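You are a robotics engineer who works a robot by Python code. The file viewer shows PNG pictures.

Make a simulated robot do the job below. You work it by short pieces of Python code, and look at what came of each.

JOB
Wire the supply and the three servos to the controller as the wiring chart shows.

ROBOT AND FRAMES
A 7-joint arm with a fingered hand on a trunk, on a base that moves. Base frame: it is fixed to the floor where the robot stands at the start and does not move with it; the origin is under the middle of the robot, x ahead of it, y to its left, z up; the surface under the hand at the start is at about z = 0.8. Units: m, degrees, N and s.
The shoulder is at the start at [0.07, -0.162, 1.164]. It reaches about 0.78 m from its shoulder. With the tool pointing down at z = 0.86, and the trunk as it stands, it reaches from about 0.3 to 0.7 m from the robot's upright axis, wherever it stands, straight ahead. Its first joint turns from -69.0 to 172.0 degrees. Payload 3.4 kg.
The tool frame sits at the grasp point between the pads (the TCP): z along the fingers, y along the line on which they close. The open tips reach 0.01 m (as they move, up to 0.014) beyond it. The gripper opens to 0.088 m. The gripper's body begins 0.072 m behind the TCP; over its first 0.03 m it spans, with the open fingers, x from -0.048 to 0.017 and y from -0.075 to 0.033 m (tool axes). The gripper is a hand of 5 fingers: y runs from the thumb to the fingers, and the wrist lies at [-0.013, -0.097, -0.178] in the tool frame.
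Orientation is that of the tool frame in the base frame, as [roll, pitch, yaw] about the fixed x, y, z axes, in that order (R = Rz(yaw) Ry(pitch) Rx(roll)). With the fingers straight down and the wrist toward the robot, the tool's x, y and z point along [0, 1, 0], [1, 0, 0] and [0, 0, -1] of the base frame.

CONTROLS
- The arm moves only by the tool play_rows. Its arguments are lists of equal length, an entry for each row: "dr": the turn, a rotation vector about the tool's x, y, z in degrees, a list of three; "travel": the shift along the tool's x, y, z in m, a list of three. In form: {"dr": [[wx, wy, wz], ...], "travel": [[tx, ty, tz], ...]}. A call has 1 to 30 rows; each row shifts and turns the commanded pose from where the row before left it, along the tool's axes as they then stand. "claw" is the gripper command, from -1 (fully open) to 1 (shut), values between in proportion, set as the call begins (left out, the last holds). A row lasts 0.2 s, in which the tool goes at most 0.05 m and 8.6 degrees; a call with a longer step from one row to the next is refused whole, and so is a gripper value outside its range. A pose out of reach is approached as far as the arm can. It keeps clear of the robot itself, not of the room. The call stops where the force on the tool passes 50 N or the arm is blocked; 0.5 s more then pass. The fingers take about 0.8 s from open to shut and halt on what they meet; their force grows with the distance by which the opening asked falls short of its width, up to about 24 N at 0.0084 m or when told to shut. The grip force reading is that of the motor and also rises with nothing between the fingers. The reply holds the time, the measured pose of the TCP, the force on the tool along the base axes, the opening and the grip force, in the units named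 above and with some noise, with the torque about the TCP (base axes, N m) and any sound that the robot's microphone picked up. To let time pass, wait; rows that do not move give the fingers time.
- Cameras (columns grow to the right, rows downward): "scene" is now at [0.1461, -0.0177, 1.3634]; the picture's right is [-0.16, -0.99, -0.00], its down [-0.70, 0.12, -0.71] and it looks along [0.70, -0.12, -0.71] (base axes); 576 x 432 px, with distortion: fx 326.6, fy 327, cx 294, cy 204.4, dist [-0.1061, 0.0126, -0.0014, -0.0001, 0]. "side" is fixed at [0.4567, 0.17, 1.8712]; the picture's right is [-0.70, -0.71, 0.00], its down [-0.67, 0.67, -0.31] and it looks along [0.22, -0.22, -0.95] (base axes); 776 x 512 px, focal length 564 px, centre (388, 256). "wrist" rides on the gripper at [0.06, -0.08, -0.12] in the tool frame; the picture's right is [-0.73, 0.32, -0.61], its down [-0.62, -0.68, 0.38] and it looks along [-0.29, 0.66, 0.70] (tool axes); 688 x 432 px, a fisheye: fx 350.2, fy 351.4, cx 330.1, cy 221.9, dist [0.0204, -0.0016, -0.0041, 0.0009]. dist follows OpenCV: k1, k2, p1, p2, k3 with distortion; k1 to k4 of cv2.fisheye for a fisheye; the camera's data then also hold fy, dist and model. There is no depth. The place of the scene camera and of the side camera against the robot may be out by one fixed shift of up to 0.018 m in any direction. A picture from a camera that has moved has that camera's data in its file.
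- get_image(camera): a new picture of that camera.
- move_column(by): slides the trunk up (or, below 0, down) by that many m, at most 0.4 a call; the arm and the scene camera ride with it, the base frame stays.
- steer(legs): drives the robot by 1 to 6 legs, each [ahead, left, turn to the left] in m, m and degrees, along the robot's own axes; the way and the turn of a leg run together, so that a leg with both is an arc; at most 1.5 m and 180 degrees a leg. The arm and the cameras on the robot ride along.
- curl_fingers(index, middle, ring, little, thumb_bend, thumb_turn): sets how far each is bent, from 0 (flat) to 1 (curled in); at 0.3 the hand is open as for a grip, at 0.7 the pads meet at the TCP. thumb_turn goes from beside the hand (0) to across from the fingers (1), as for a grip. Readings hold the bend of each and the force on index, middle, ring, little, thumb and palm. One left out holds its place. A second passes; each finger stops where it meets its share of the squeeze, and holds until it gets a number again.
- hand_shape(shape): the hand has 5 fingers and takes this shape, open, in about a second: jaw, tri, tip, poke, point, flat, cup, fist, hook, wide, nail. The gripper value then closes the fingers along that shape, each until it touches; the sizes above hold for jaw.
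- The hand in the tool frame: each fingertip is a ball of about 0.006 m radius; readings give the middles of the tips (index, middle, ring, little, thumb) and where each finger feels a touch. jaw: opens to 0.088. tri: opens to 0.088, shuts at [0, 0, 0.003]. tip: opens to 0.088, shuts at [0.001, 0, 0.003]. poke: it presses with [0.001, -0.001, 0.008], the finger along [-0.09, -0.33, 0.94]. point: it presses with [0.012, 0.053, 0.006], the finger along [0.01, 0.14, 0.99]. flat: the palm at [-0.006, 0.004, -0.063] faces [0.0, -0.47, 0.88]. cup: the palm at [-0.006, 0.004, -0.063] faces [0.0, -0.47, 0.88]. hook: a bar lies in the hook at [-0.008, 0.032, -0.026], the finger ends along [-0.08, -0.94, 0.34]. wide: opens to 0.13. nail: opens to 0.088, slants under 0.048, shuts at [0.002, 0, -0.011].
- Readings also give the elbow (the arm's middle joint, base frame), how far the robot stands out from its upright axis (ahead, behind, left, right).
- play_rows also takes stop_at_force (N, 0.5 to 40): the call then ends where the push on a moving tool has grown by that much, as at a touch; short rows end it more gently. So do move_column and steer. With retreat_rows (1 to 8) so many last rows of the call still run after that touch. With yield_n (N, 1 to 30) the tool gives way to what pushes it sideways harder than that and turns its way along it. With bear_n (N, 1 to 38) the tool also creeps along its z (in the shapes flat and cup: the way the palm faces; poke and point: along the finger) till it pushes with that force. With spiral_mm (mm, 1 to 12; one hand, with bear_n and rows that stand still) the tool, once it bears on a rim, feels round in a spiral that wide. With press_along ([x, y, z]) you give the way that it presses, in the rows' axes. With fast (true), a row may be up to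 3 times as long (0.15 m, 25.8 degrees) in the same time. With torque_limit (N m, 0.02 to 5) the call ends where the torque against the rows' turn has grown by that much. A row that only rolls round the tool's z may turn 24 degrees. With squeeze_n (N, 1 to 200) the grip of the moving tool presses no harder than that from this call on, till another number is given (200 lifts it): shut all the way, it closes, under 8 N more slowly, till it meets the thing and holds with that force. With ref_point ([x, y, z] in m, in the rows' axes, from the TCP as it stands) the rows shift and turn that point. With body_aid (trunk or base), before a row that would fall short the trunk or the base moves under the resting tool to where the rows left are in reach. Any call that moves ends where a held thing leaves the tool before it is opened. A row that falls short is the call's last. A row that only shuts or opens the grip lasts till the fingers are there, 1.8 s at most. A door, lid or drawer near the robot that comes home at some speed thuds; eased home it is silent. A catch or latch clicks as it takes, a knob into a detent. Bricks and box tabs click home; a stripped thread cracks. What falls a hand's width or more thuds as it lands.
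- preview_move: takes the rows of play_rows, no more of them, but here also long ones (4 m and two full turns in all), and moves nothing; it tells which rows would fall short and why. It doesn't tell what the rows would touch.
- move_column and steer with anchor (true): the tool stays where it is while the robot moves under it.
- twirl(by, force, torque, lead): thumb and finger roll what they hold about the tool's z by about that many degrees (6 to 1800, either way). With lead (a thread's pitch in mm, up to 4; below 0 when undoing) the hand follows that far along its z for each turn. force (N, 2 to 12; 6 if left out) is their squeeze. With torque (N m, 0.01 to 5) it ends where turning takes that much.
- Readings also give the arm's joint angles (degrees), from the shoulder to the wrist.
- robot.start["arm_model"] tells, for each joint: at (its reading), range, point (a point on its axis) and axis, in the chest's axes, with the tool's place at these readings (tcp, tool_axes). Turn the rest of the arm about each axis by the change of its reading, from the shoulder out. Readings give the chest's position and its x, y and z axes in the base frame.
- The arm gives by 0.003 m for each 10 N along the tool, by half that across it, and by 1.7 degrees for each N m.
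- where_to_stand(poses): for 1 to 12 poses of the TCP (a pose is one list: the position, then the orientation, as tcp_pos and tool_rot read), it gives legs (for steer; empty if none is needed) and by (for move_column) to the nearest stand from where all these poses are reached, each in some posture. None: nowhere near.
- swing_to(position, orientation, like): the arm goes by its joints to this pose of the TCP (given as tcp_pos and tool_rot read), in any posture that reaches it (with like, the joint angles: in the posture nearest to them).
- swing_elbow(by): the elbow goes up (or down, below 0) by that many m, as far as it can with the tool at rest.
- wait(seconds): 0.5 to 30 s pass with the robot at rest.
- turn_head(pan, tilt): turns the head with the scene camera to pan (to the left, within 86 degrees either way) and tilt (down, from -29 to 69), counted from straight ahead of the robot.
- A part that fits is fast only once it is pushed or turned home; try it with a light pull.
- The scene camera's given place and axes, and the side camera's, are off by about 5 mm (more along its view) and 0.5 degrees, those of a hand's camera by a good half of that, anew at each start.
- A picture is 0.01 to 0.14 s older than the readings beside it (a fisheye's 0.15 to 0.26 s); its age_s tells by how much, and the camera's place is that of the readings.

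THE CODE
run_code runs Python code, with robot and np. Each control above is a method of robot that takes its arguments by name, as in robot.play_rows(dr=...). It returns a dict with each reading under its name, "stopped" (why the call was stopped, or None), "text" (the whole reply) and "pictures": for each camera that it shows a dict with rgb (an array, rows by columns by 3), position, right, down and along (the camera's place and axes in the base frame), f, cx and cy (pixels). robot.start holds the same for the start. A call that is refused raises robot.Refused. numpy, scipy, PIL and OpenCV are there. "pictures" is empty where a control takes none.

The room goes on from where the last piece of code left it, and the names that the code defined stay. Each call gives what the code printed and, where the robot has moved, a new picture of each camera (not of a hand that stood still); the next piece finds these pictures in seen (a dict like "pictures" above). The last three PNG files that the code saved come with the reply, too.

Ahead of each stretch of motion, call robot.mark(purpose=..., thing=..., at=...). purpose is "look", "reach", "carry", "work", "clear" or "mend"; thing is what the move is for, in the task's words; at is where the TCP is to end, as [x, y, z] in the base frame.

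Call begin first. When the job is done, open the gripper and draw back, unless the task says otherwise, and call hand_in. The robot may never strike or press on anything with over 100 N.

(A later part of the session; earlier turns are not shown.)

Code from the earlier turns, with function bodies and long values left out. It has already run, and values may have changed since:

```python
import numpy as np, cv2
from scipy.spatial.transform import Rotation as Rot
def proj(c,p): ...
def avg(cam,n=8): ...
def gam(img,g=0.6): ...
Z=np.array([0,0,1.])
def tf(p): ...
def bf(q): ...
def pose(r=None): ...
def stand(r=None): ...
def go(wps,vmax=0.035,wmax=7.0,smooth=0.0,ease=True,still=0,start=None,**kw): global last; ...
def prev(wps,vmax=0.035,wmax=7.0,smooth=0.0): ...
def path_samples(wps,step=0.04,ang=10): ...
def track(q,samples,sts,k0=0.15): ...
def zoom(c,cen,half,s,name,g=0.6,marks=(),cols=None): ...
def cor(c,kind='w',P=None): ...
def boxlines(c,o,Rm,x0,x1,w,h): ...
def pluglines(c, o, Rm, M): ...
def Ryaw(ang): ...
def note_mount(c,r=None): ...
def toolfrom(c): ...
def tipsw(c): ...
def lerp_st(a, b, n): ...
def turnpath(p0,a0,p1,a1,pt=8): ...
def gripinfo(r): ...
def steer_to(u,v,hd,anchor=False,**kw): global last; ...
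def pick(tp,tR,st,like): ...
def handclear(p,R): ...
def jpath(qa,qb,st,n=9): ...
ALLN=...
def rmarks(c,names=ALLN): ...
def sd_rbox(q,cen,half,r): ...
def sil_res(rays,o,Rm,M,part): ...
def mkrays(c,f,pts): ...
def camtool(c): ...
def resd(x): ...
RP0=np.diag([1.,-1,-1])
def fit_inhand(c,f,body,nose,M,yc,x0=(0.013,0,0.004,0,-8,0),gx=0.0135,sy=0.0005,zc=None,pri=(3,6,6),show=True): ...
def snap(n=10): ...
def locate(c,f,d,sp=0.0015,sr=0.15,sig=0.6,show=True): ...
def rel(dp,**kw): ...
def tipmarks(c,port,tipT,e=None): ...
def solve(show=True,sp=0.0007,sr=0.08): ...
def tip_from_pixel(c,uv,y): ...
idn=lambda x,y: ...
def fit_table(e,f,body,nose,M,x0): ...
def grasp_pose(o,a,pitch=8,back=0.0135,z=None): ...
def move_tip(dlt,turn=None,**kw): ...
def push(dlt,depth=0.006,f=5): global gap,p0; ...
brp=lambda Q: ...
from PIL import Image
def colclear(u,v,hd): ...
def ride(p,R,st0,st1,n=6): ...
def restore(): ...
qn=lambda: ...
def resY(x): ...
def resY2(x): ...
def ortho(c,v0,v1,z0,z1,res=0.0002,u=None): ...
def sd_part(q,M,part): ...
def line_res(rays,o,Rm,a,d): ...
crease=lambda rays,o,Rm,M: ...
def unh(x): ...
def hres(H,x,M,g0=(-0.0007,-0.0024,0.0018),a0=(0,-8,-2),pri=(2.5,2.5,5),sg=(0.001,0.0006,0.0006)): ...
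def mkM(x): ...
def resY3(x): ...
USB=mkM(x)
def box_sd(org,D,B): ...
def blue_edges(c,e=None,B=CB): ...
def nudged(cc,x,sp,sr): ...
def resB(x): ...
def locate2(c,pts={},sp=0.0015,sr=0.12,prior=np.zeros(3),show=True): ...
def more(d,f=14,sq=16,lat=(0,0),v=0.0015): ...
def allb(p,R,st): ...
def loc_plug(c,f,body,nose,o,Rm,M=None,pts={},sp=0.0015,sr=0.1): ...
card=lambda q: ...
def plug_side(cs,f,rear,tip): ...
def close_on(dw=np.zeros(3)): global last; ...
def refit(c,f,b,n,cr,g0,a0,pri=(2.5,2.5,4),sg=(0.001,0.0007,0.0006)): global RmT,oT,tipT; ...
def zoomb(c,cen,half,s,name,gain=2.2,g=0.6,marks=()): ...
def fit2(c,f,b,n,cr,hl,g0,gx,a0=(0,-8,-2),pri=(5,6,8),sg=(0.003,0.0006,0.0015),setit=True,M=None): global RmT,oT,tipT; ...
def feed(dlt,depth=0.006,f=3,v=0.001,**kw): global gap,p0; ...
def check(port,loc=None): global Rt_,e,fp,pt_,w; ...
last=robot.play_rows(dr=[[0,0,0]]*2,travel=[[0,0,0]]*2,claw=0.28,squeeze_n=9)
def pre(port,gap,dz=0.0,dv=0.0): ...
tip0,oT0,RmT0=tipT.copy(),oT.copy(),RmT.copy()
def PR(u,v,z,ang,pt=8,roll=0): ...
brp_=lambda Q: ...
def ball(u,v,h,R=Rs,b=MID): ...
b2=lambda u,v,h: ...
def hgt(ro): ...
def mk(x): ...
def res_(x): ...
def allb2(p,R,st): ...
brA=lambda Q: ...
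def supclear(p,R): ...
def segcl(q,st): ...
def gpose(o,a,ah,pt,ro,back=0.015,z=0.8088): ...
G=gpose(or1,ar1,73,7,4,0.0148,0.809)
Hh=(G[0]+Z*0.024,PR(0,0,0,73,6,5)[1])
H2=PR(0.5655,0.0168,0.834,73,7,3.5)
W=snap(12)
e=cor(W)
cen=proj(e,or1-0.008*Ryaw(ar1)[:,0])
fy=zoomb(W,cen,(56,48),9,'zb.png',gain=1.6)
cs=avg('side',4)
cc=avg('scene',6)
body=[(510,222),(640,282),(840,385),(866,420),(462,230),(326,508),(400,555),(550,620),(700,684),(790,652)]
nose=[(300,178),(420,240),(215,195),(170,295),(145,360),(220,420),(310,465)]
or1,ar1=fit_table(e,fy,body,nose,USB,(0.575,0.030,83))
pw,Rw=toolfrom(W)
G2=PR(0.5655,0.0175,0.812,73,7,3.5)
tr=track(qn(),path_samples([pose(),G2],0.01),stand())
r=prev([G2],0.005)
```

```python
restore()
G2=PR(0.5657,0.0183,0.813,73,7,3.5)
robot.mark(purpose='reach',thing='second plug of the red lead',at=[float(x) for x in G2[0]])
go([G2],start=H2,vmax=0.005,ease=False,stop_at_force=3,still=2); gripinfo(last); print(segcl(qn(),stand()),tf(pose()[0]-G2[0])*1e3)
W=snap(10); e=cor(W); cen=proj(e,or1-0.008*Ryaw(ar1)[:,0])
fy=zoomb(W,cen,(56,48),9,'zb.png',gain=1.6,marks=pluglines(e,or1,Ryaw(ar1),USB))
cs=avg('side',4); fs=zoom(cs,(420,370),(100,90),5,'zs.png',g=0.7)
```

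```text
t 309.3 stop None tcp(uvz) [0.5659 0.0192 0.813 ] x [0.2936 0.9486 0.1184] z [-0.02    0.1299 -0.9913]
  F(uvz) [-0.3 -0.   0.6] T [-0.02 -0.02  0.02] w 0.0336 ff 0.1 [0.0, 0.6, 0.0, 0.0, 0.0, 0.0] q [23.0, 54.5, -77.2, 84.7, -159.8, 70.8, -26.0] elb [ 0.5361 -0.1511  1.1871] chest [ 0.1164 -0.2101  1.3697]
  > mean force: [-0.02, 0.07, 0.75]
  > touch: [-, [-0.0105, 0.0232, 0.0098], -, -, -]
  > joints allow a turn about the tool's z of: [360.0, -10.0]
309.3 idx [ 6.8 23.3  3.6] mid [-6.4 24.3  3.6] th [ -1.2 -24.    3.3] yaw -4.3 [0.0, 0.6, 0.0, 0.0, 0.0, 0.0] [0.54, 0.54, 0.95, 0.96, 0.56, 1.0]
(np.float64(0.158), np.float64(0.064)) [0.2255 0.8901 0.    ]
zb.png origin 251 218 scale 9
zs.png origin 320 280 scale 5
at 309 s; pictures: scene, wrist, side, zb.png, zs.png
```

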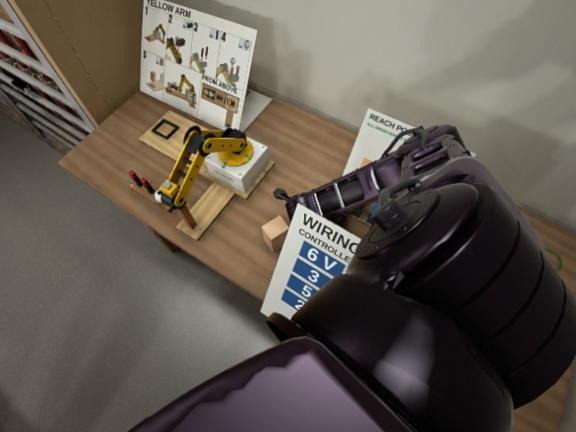

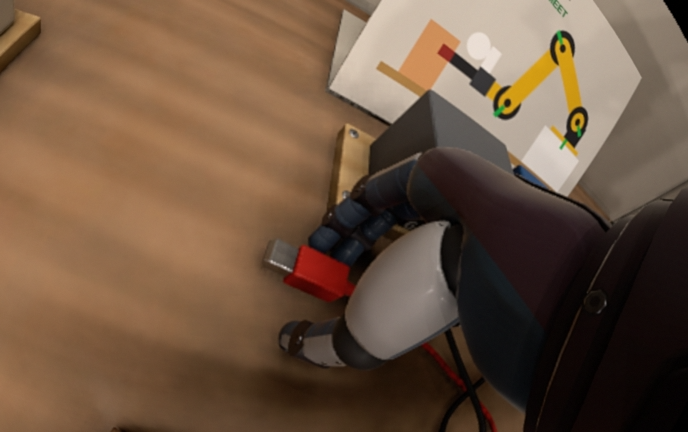

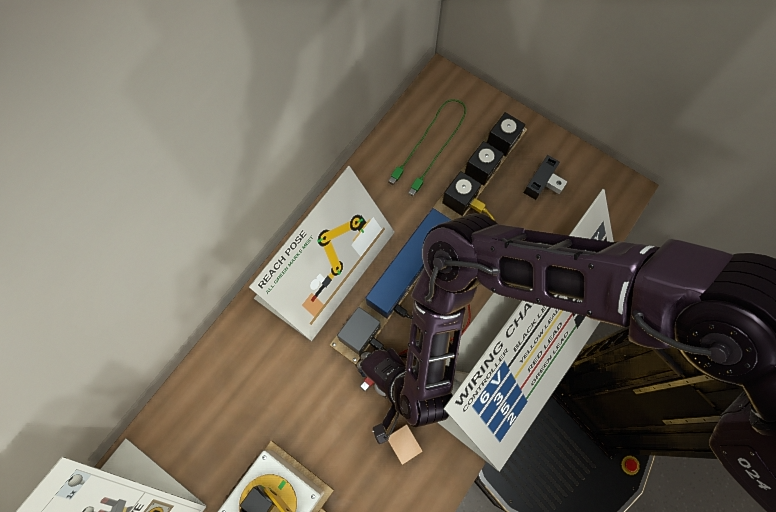

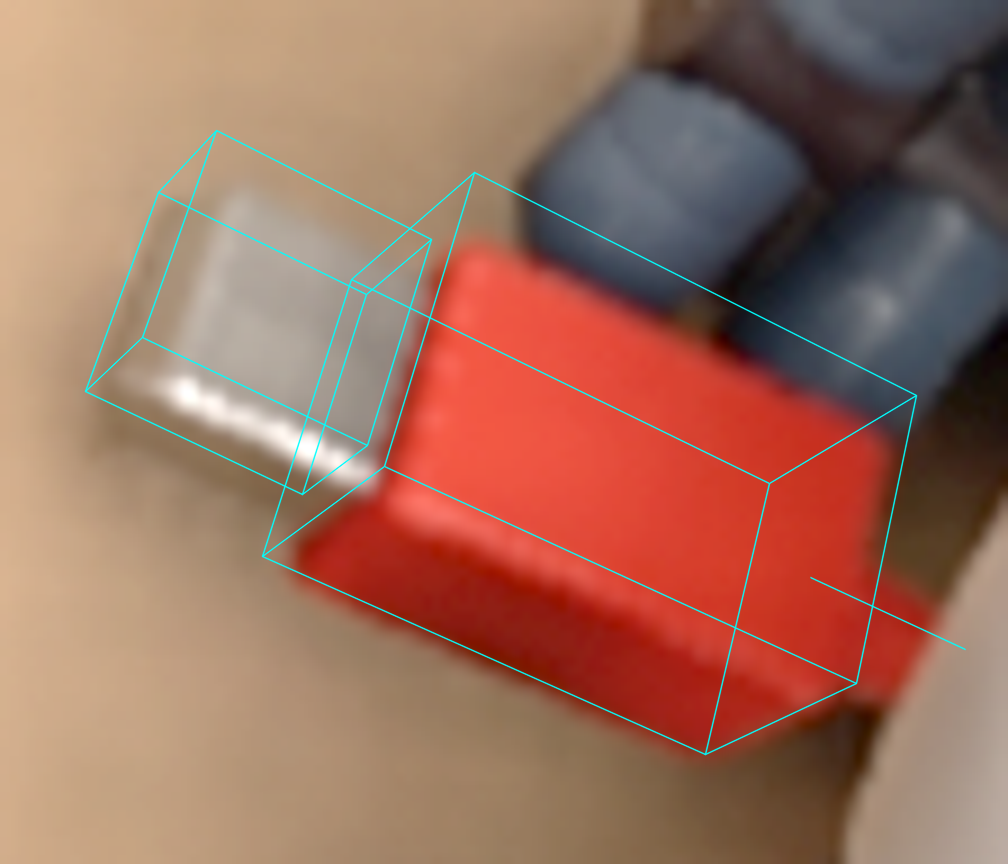

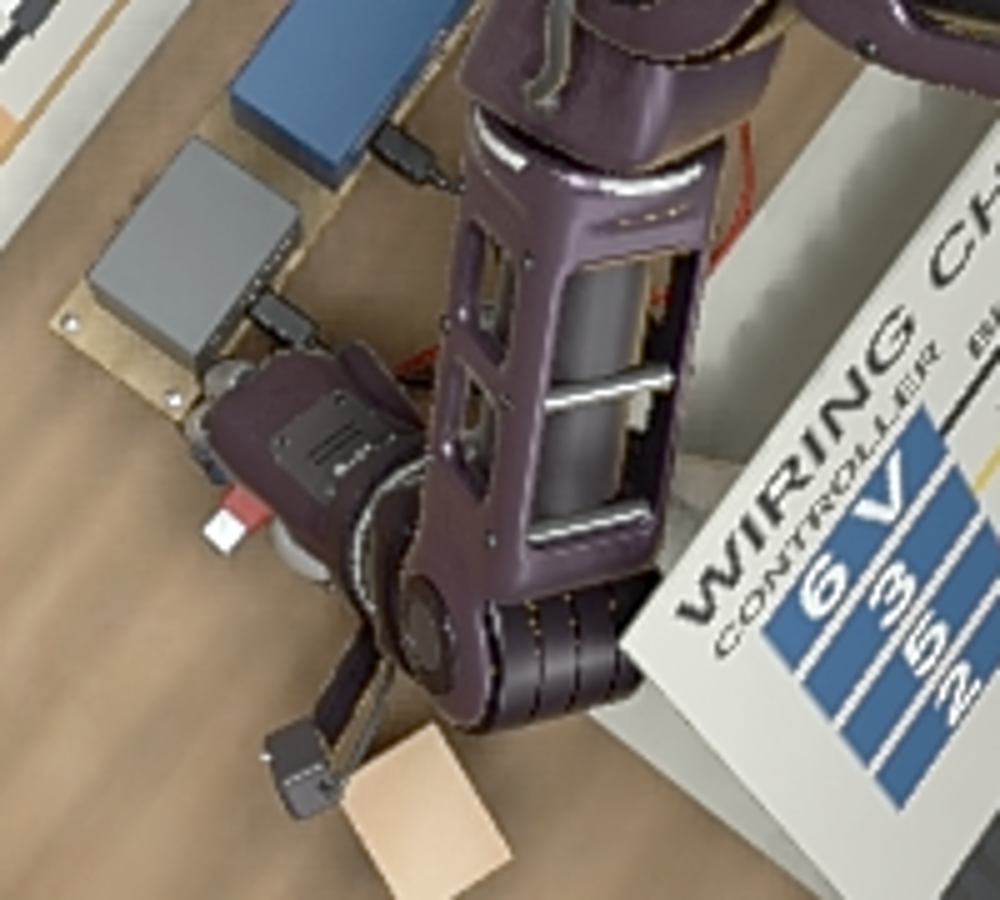

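```python
restore()
Ga=PR(0.5690,0.0178,0.8129,75,7,3.2); Gb=PR(0.5718,0.0172,0.8124,75.5,7,2.8)
go([Ga],start=G2,vmax=0.002,ease=False,claw=0.52,squeeze_n=9,still=1); gripinfo(last)
go([Gb],start=Ga,vmax=0.003,ease=False,claw=1,squeeze_n=9,still=4); gripinfo(last); print(tf(pose()[0]-Gb[0])*1e3)
W=snap(12); e=cor(W)
fy=zoomb(W,(295,288),(54,44),10,'zb.png',gain=1.6)
_=zoomb(W,(295,288),(54,44),10,'za.png',gain=1.6,marks=pluglines(camtool(W),oT0,RmT0,USB))
```

```text
t 310.4 stop None tcp(uvz) [0.5675 0.0181 0.8137] x [0.2704 0.9554 0.1184] z [-0.0232  0.1294 -0.9913]
  F(uvz) [ 0.6 -0.4 -0.5] T [-0.03  0.01 -0.01] w 0.0197 ff 0.1 [0.1, 0.1, 0.0, 0.0, 0.1, 0.0] q [22.9, 55.1, -77.5, 84.8, -160.4, 69.6, -26.9] elb [ 0.5387 -0.1533  1.1909] chest [ 0.1165 -0.21    1.3697]
  > joints allow a turn about the tool's z of: [360.0, -10.0]
310.4 idx [ 7.3 16.6  2.8] mid [-7.9 16.8  3.1] th [  0.2 -17.3   3.5] yaw -0.8 [0.1, 0.1, 0.0, 0.0, 0.1, 0.0] [0.61, 0.6, 0.95, 0.96, 0.62, 1.0]
t 311.8 stop None tcp(uvz) [0.5719 0.0173 0.8136] x [0.252  0.9605 0.1184] z [-0.0172  0.1268 -0.9918]
  F(uvz) [-0.6  0.1  0.4] T [ 0.01 -0.01  0.02] w 0.0114 ff 8.8 [4.7, 4.4, 0.0, 0.1, 9.1, 0.0] q [22.9, 55.3, -77.9, 84.7, -161.1, 69.3, -27.3] elb [ 0.5387 -0.1533  1.1909] chest [ 0.1165 -0.21    1.3697]
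  > mean force: [0.04, -0.07, 0.2]
  > touch: [[0.007, 0.0074, 0.0038], [-0.007, 0.0089, 0.0029], -, -, [0.0001, -0.0075, 0.0015]]
  > joints allow a turn about the tool's z of: [170.0, -10.0]
311.8 idx [ 6.5 11.9  4.4] mid [-6.7 12.8  3.1] th [ -0.5 -12.    1.2] yaw -3.9 [4.7, 4.4, 0.0, 0.1, 9.1, 0.0] [0.64, 0.64, 0.99, 1.0, 0.65, 1.0]
[0.0886 0.0687 1.2   ]
zb.png origin 241 244 scale 10
za.png origin 241 244 scale 10
at 312 s; pictures: scene, wrist, side, zb.png, za.png
```

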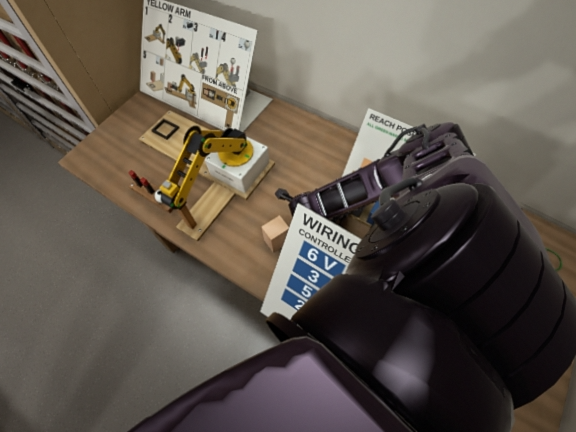

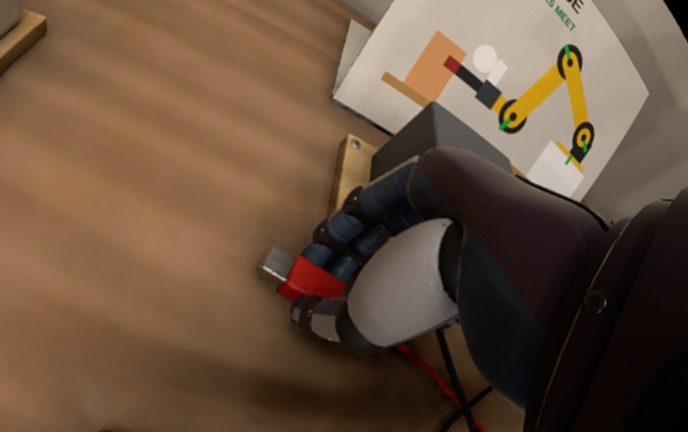

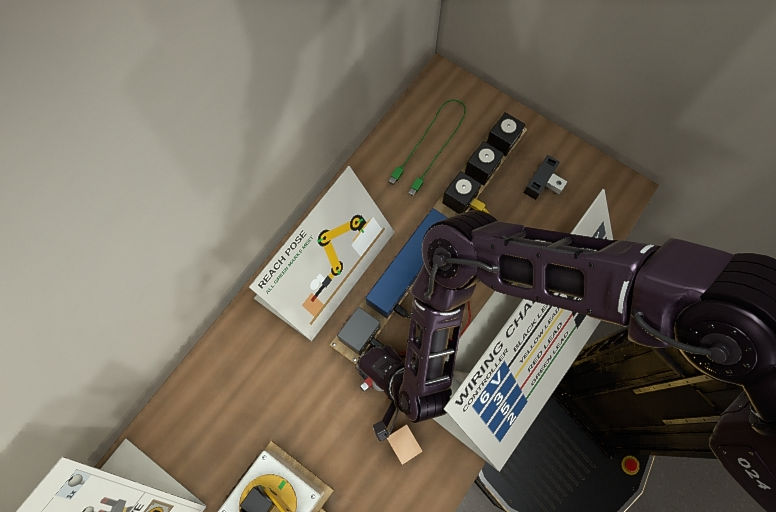

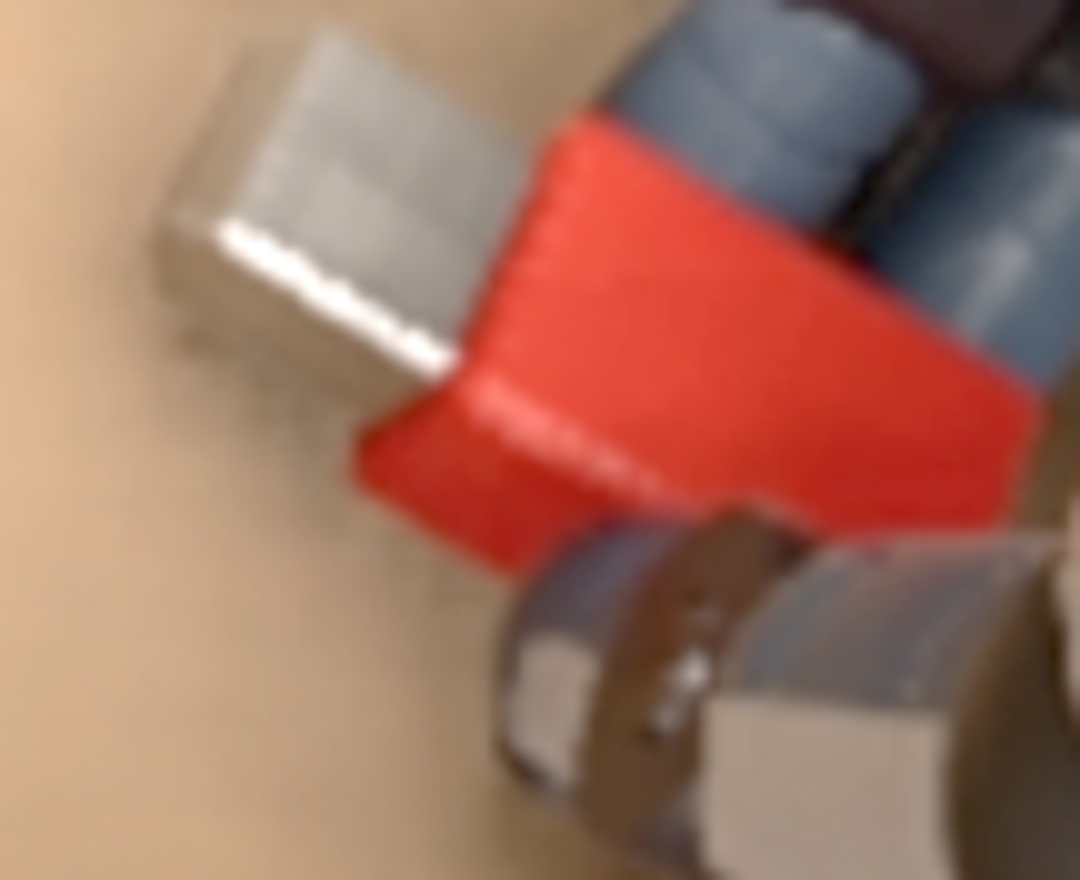

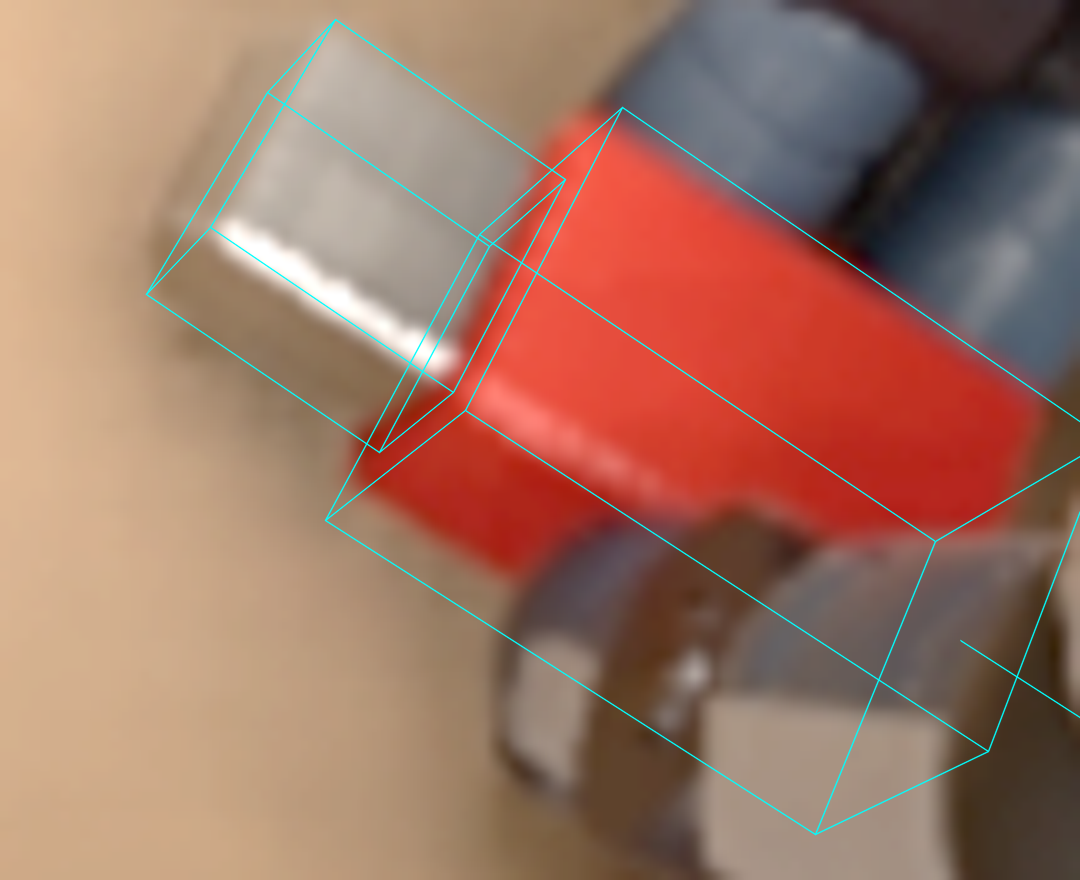

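```python
restore()
WR8=W
body=[(615,112),(750,202),(1020,380),(1046,415),(565,118),(350,470),(410,520),(495,575)]
nose=[(370,42),(500,135),(250,52),(185,170),(152,260),(230,335),(330,395)]
o_,a_=fit_table(e,fy,body,nose,USB,(0.574,0.031,76))
pw,Rw=toolfrom(W)
oT=Rw.T@(o_-pw); RmT=Rw.T@Ryaw(a_); tipT=oT+USB['nl']*RmT[:,0]
print('oT',oT.round(4),'tip',tipT.round(4),'grip',(oT-0.0145*RmT[:,0]).round(4),Rot.from_matrix(RmT@RP0.T).as_euler('xyz',degrees=True).round(1),tf(pw))
cr=[(305,55),(265,135),(232,200)]; hl=[(240,240),(300,277),(370,322),(435,362)]
s=fit2(W,fy,body,nose,cr,hl,(0.0,-0.0005,0.003),0.0145,a0=(3.6,-7,0),pri=(4,2,3),sg=(0.002,0.0005,0.001),setit=False)
p,R=pose()
wps=[(p,R),PR(0.572,0.020,0.83,72,6,5),PR(0.572,0.022,0.856,62,4,10),PR(0.570,0.010,0.895,47,2,17),PR(0.558,-0.015,0.945,30,2,22),PR(0.545,-0.08,0.97,15,4,18),PR(0.55,-0.2,0.97,5,8,6),PR(0.56,-0.40,0.92,0,8,0),PR(0.57,-0.46,0.838,0,8,0),PR(0.60,-0.46,0.838,0,8,0)]
sm=path_samples(wps,0.04,10); tr=track(qn(),sm,stand())
for k,(t,ps) in enumerate(zip(tr,sm)): print(k,t[0].round(0),round(t[2]),np.array(segcl(t[0],stand())),tf(ps[0]).round(3))
r=prev(wps[1:],0.04,7)
```

```text
front centre, angle [574.34  30.9   78.  ] rms 0.68
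oT [ 0.0141 -0.0005  0.0057] tip [ 0.026  -0.001   0.0072] grip [-0.0003  0.0001  0.004 ] [-2.5 -6.9 -2.3] [0.5714 0.0166 0.8125]
[14.2 -0.6  5.6 -1.1 -9.1 -1. ] ± [0.2 0.3 0.5 0.8 0.8 0.5] rms 0.7 grip [-0.0001 -0.0004  0.0033] tip [ 0.0261 -0.0008  0.0075]
0 [  24.   55.  -79.   85. -161.   69.  -27.] 3 [0.163 0.069] [0.572 0.017 0.814]
1 [  25.   58.  -78.   88. -155.   70.  -28.] 9 [0.176 0.071] [0.572 0.02  0.83 ]
2 [  27.   60.  -77.   90. -149.   71.  -27.] 10 [0.187 0.073] [0.572 0.021 0.843]
3 [  28.   62.  -75.   91. -143.   72.  -27.] 9 [0.196 0.078] [0.572 0.022 0.856]
4 [  28.   65.  -73.   95. -137.   73.  -24.] 8 [0.212 0.085] [0.571 0.016 0.876]
5 [  28.   69.  -72.   98. -130.   72.  -20.] 9 [0.227 0.1  ] [0.57  0.01  0.895]
6 [  28.   74.  -70.  104. -125.   72.  -12.] 9 [0.245 0.11 ] [ 0.564 -0.003  0.92 ]
7 [  27.   80.  -69.  111. -121.   71.   -4.] 10 [0.262 0.125] [ 0.558 -0.015  0.945]
8 [  25.   84.  -70.  117. -120.   71.    7.] 10 [0.274 0.125] [ 0.552 -0.048  0.958]
9 [  23.   88.  -71.  122. -120.   71.   17.] 10 [0.285 0.127] [ 0.545 -0.08   0.97 ]
10 [  21.   90.  -73.  124. -121.   71.   21.] 10 [0.29  0.124] [ 0.546 -0.11   0.97 ]
11 [  19.   92.  -75.  125. -122.   71.   25.] 10 [0.294 0.12 ] [ 0.548 -0.14   0.97 ]
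12 [  17.   94.  -77.  126. -123.   70.   28.] 11 [0.297 0.117] [ 0.549 -0.17   0.97 ]
13 [  14.   95.  -79.  126. -124.   69.   32.] 12 [0.299 0.113] [ 0.55 -0.2   0.97]
14 [  11.   96.  -83.  125. -127.   64.   34.] 17 [0.299 0.108] [ 0.552 -0.233  0.962]
15 [   8.   96.  -87.  123. -131.   58.   36.] 21 [0.3   0.104] [ 0.553 -0.267  0.953]
16 [   6.   96.  -91.  120. -134.   53.   39.] 24 [0.3 0.1] [ 0.555 -0.3    0.945]
17 [   3.   95.  -94.  117. -138.   48.   42.] 26 [0.298 0.098] [ 0.557 -0.333  0.937]
18 [   0.   93.  -98.  113. -141.   44.   45.] 23 [0.294 0.096] [ 0.558 -0.367  0.928]
19 [  -2.   90. -101.  108. -144.   39.   49.] 20 [0.287 0.096] [ 0.56 -0.4   0.92]
20 [  -4.   85. -103.  100. -146.   35.   51.] 18 [0.27  0.096] [ 0.563 -0.42   0.893]
21 [  -6.   79. -103.   91. -147.   31.   52.] 17 [0.248 0.103] [ 0.567 -0.44   0.865]
22 [  -8.   73. -104.   81. -146.   26.   53.] 18 [0.223 0.109] [ 0.57  -0.46   0.838]
23 [  -5.   73. -107.   76. -136.   21.   43.] 28 [0.224 0.133] [ 0.6   -0.46   0.838]
22 every row is in reach
fingertips at the last pose, as now bent (base frame): [[0.676, -0.365, 0.833], [0.662, -0.368, 0.832], [0.638, -0.353, 0.885], [0.627, -0.355, 0.887], [0.665, -0.342, 0.834]]
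at 312 s; pictures: scene, wrist, side
```

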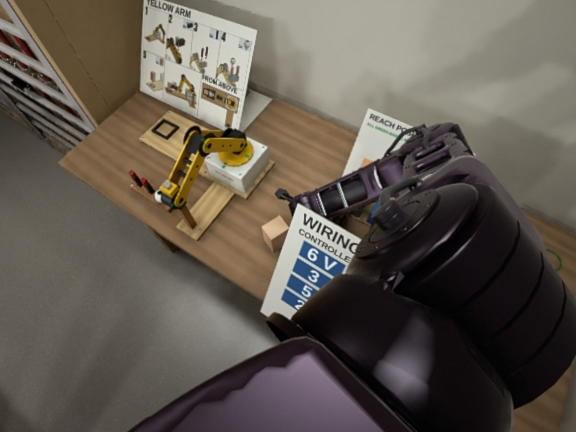

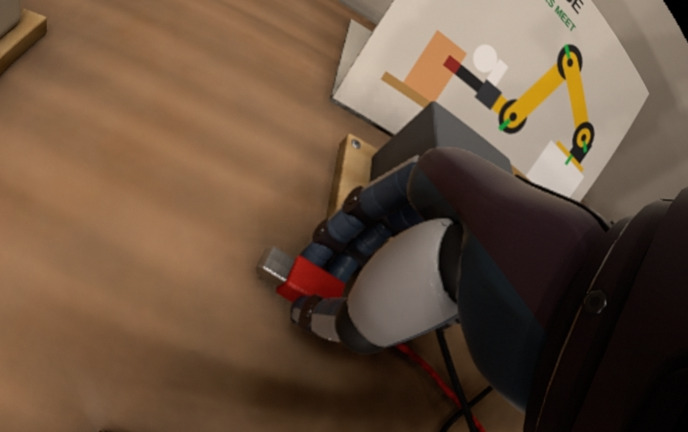

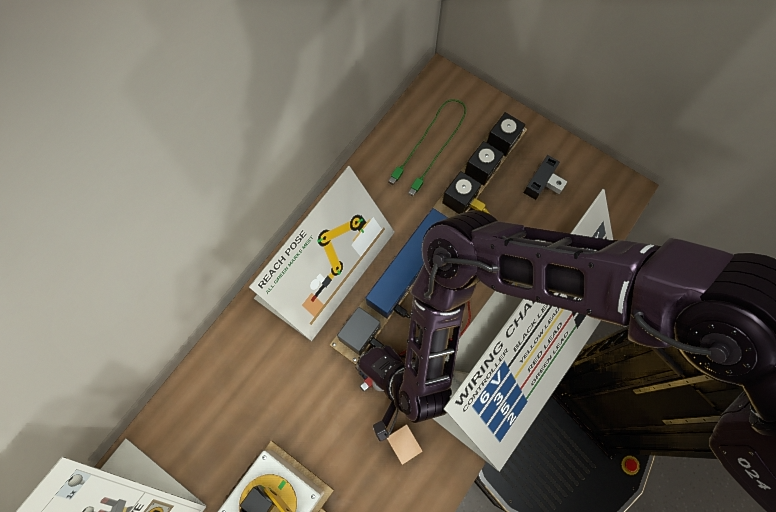

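```python
restore()
oT1,RmT1,tipT1=oT.copy(),RmT.copy(),tipT.copy()
robot.mark(purpose='carry',thing='second plug of the red lead to the ELBOW servo',at=[float(x) for x in bf([0.57,-0.46,0.838])])
go([PR(0.572,0.020,0.83,72,6,5),PR(0.572,0.022,0.856,62,4,10),PR(0.570,0.012,0.897,47,2,17),PR(0.556,-0.012,0.95,30,2,22),PR(0.54,-0.08,0.985,15,4,18),PR(0.535,-0.17,0.99,7,7,9)],start=Gb,vmax=0.024,wmax=6,smooth=0.6,squeeze_n=13,still=1); gripinfo(last)
cs=avg('side',6); fs=zoom(cs,(440,300),(110,100),5,'zs.png',g=0.7)
W=snap(8); Image.fromarray(gam(W['rgb'],0.6)).resize((1376,864),Image.BICUBIC).save('w.png')
```

```text
t 315.8 stop None tcp(uvz) [ 0.5317 -0.1701  0.991 ] x [0.9873 0.1003 0.1236] z [ 0.1059  0.1663 -0.9804]
  F(uvz) [-0.2  0.2 -0.2] T [ 0.   -0.04  0.02] w 0.0114 ff 13.0 [6.4, 6.0, 0.0, 0.0, 12.4, 0.0] q [11.0, 95.5, -70.5, 132.2, -122.8, 72.9, 33.2] elb [ 0.5882 -0.2445  1.3742] chest [ 0.118  -0.2094  1.3704]
  > touch: [[0.0082, 0.0082, 0.003], [-0.0083, 0.0081, 0.0028], -, -, [0.0003, -0.0076, 0.0019]]
  > joints allow a turn about the tool's z of: [200.0, -20.0]
315.8 idx [ 8.3 11.   3.2] mid [-8.1 11.9  2.3] th [ -0.5 -12.    1.2] yaw -3.1 [6.4, 6.0, 0.0, 0.0, 12.4, 0.0] [0.65, 0.65, 1.0, 1.0, 0.65, 1.0]
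zs.png origin 330 200 scale 5
at 316 s; pictures: scene, wrist, side, zs.png, w.png
```

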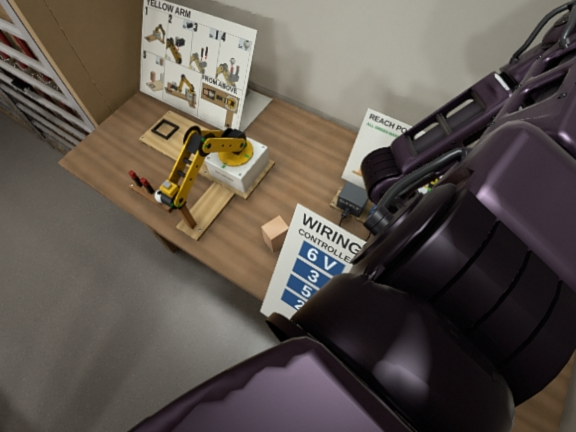

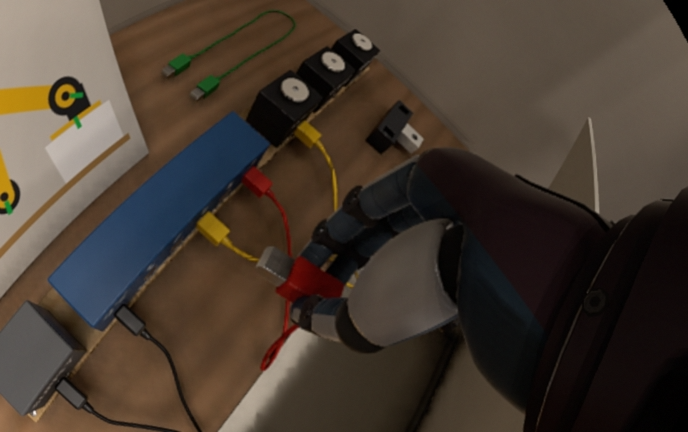

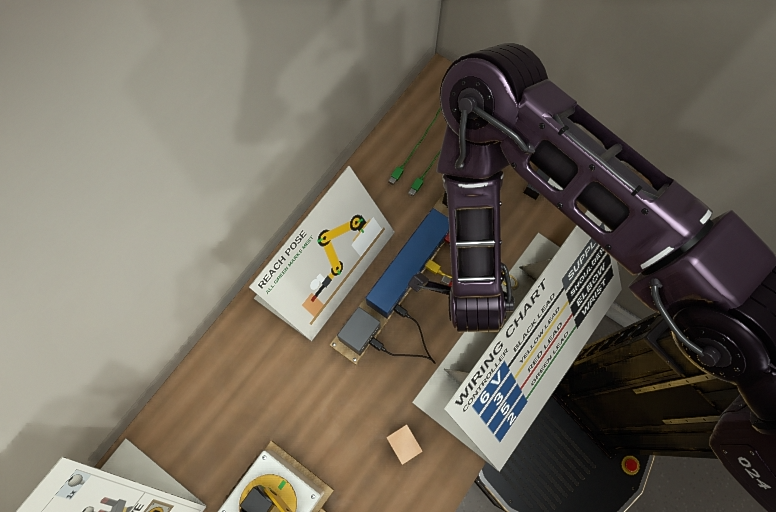

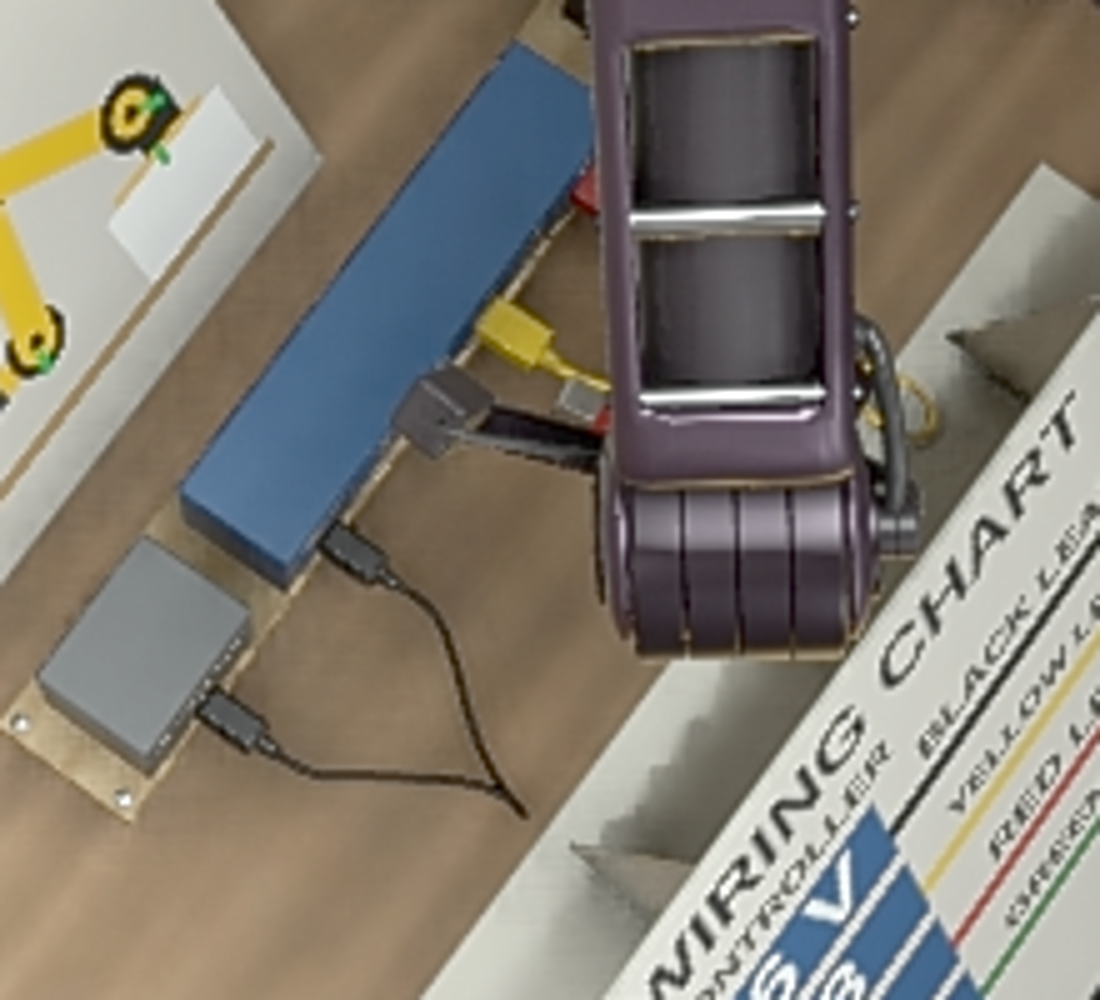

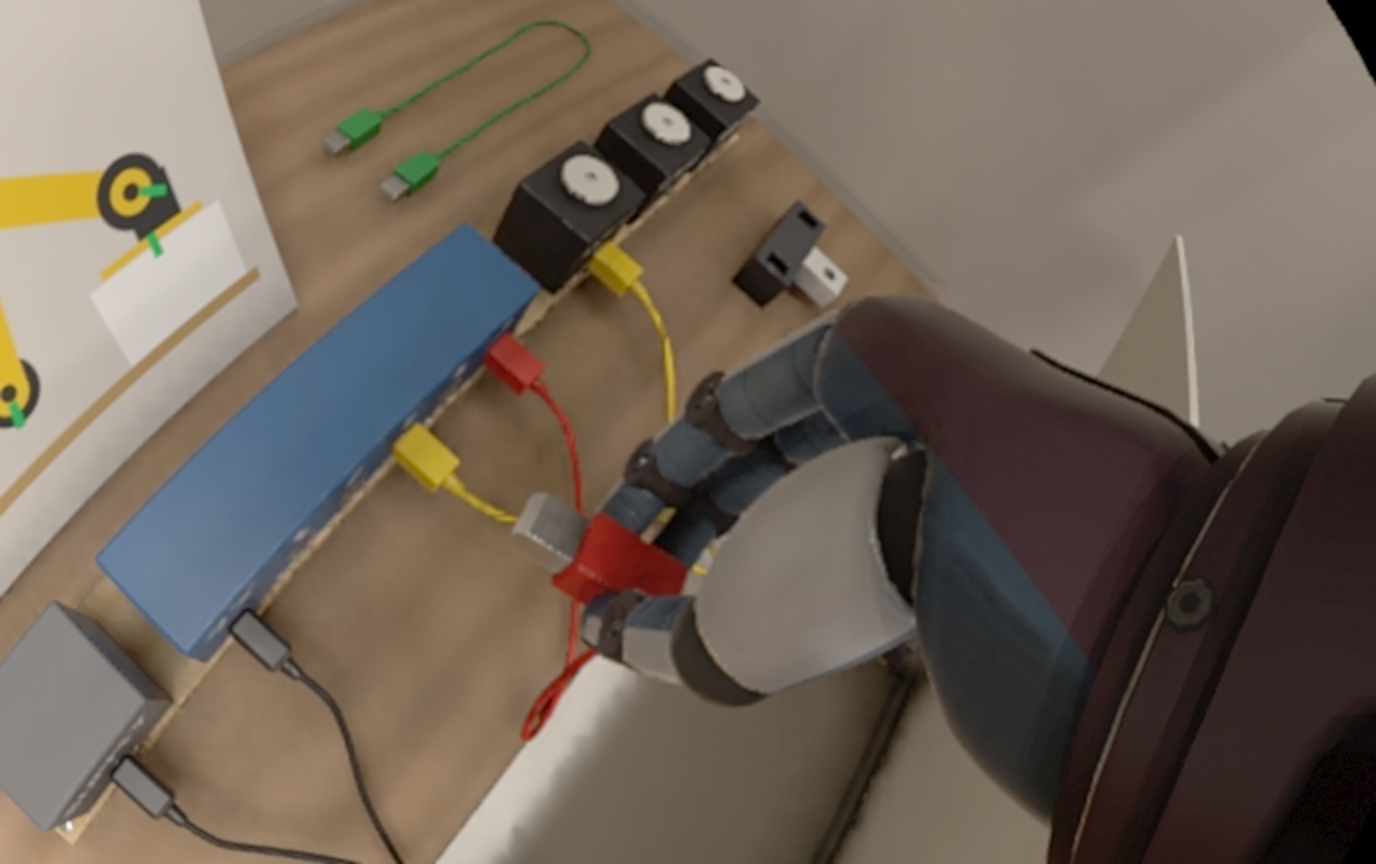

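```python
restore()
go([PR(0.54,-0.27,0.972,2,8,3),PR(0.552,-0.375,0.925,0,8,0)],vmax=0.026,wmax=6,smooth=0.6,still=3); gripinfo(last)
cs=avg('side',6); fs=zoom(cs,(470,250),(90,80),6,'zs.png',g=0.7)
```

```text
t 318.4 stop None tcp(uvz) [ 0.557  -0.3745  0.9246] x [ 0.9905 -0.0017  0.1374] z [ 0.1374  0.0015 -0.9905]
  F(uvz) [ 0.3 -0.7 -0.3] T [-0.02 -0.01  0.01] w 0.0108 ff 13.2 [6.4, 5.6, 0.1, 0.0, 12.1, 0.1] q [-6.3, 91.8, -92.4, 112.2, -141.2, 43.5, 46.4] elb [ 0.5924 -0.2547  1.3534] chest [ 0.1179 -0.2109  1.3693]
  > mean force: [0.38, -0.02, -0.29]
  > touch: [[0.0069, 0.0078, 0.004], [-0.0071, 0.008, 0.0029], -, -, [0.0007, -0.0082, 0.0018]]
  > joints allow a turn about the tool's z of: [40.0, -20.0]
318.4 idx [ 6.6 11.7  4.2] mid [-8.1 11.9  2.3] th [ -0.5 -12.    1.2] yaw -0.8 [6.4, 5.6, 0.1, 0.0, 12.1, 0.1] [0.64, 0.65, 1.0, 1.0, 0.65, 1.0]
zs.png origin 380 170 scale 6
at 318 s; pictures: scene, wrist, side, zs.png
```

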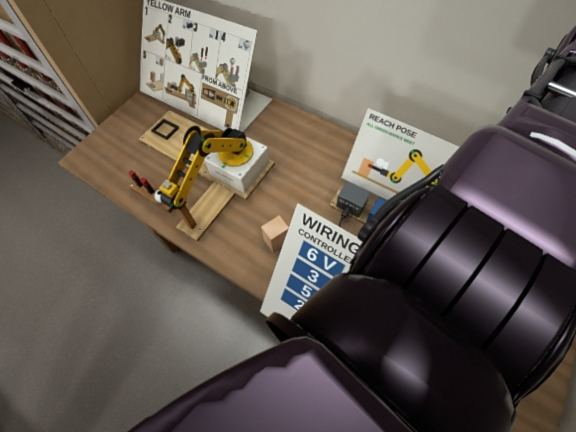

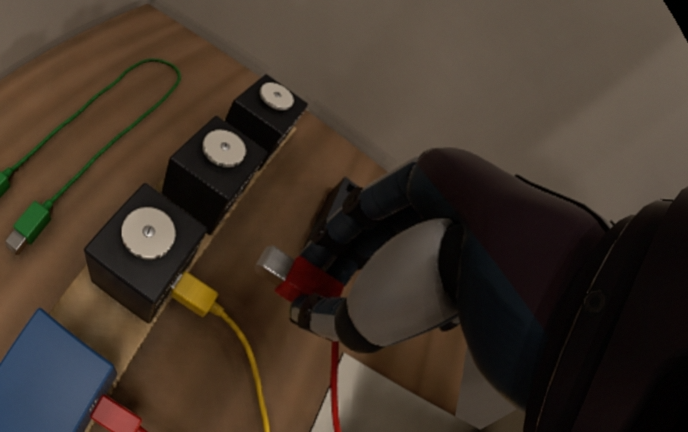

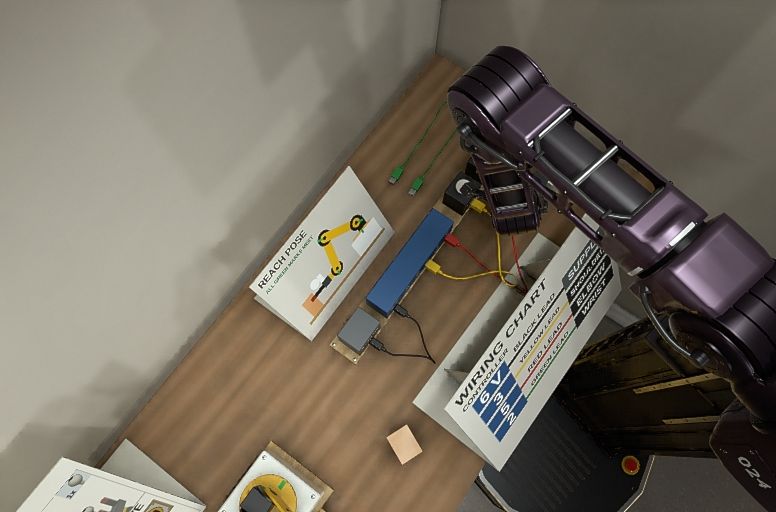

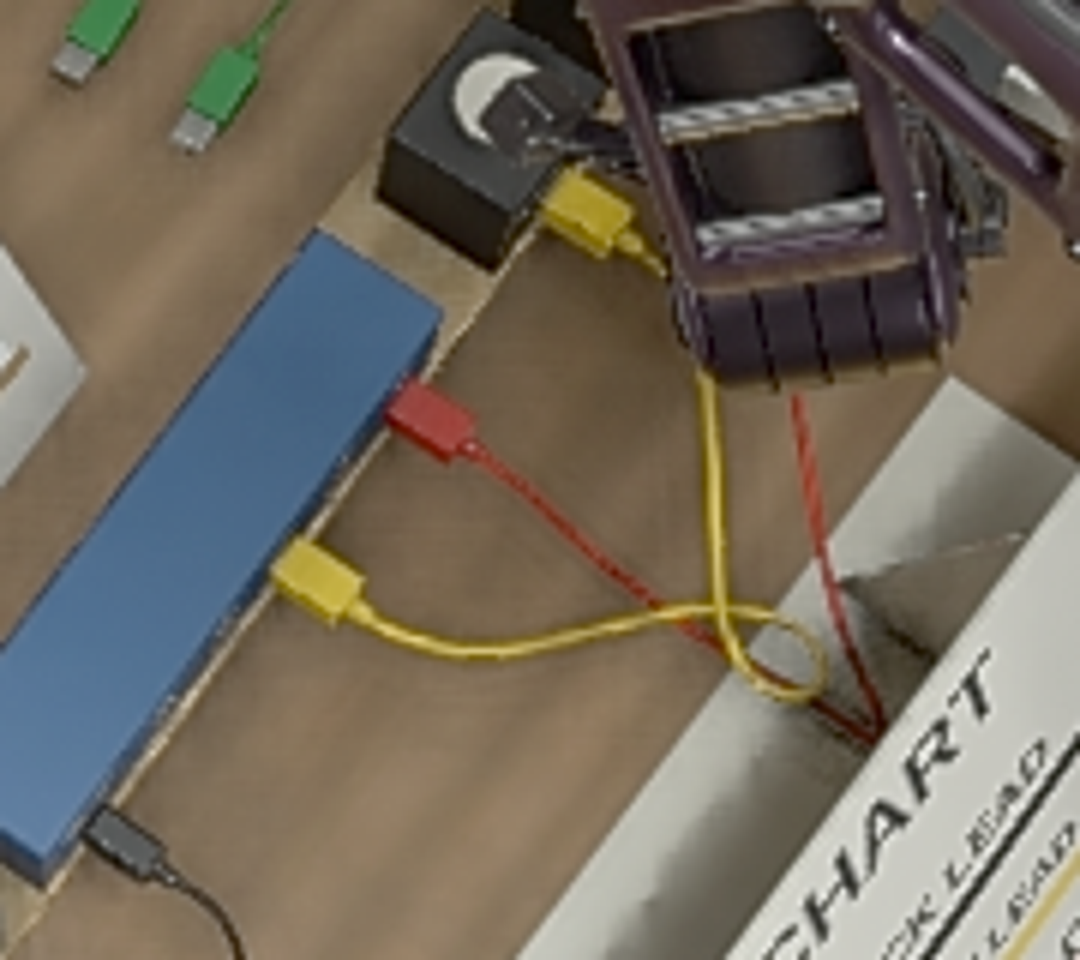

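```python
restore()
P=pre('pel',0.018,0.0008); print(tf(P[0]))
go([(bf([0.563,-0.437,0.882]),P[1]),(P[0]+Z*0.012,P[1]),P],vmax=0.02,wmax=6,smooth=0.6,still=3); gripinfo(last); print(tf(pose()[0]-P[0])*1e3)
W=snap(12); e=cor(W)
names=[n for n in ALLN if n.startswith(('sh','el','wr'))]+['el_BBL','sh_BBR']
fw=zoomb(W,(190,200),(125,115),5,'za.png',gain=2.5,marks=rmarks(W,names))
fw2=zoomb(W,(290,80),(90,65),7,'zb.png',gain=2.5,marks=rmarks(W,names))
fp=zoomb(W,(295,282),(52,42),12,'zc.png',gain=1.9)
```

```text
[ 0.57   -0.4577  0.838 ]
t 320.7 stop None tcp(uvz) [ 0.5668 -0.4568  0.8385] x [ 0.9925 -0.0416  0.1149] z [ 0.1167  0.0423 -0.9923]
  F(uvz) [ 0.2 -0.3  0.2] T [ 0.02 -0.01 -0.02] w 0.0108 ff 13.1 [6.4, 5.9, 0.1, 0.0, 12.6, 0.0] q [-13.7, 74.3, -97.6, 81.9, -146.5, 22.7, 52.5] elb [ 0.5634 -0.2757  1.265 ] chest [ 0.1178 -0.2113  1.3693]
  > mean force: [-0.18, 0.03, 0.05]
  > touch: [[0.007, 0.0071, 0.0026], [-0.0079, 0.0076, 0.0027], -, -, [-0.0003, -0.0078, 0.0023]]
  > joints allow a turn about the tool's z of: [10.0, -10.0]
320.7 idx [ 6.8 11.   3.9] mid [-8.1 11.9  2.3] th [ -0.5 -12.    1.2] yaw -3.5 [6.4, 5.9, 0.1, 0.0, 12.6, 0.0] [0.65, 0.65, 1.0, 1.0, 0.65, 1.0]
[-3.1991  0.8765  0.4864]
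za.png origin 65 85 scale 5
zb.png origin 200 15 scale 7
zc.png origin 243 240 scale 12
at 321 s; pictures: scene, wrist, side, za.png, zb.png, zc.png
```

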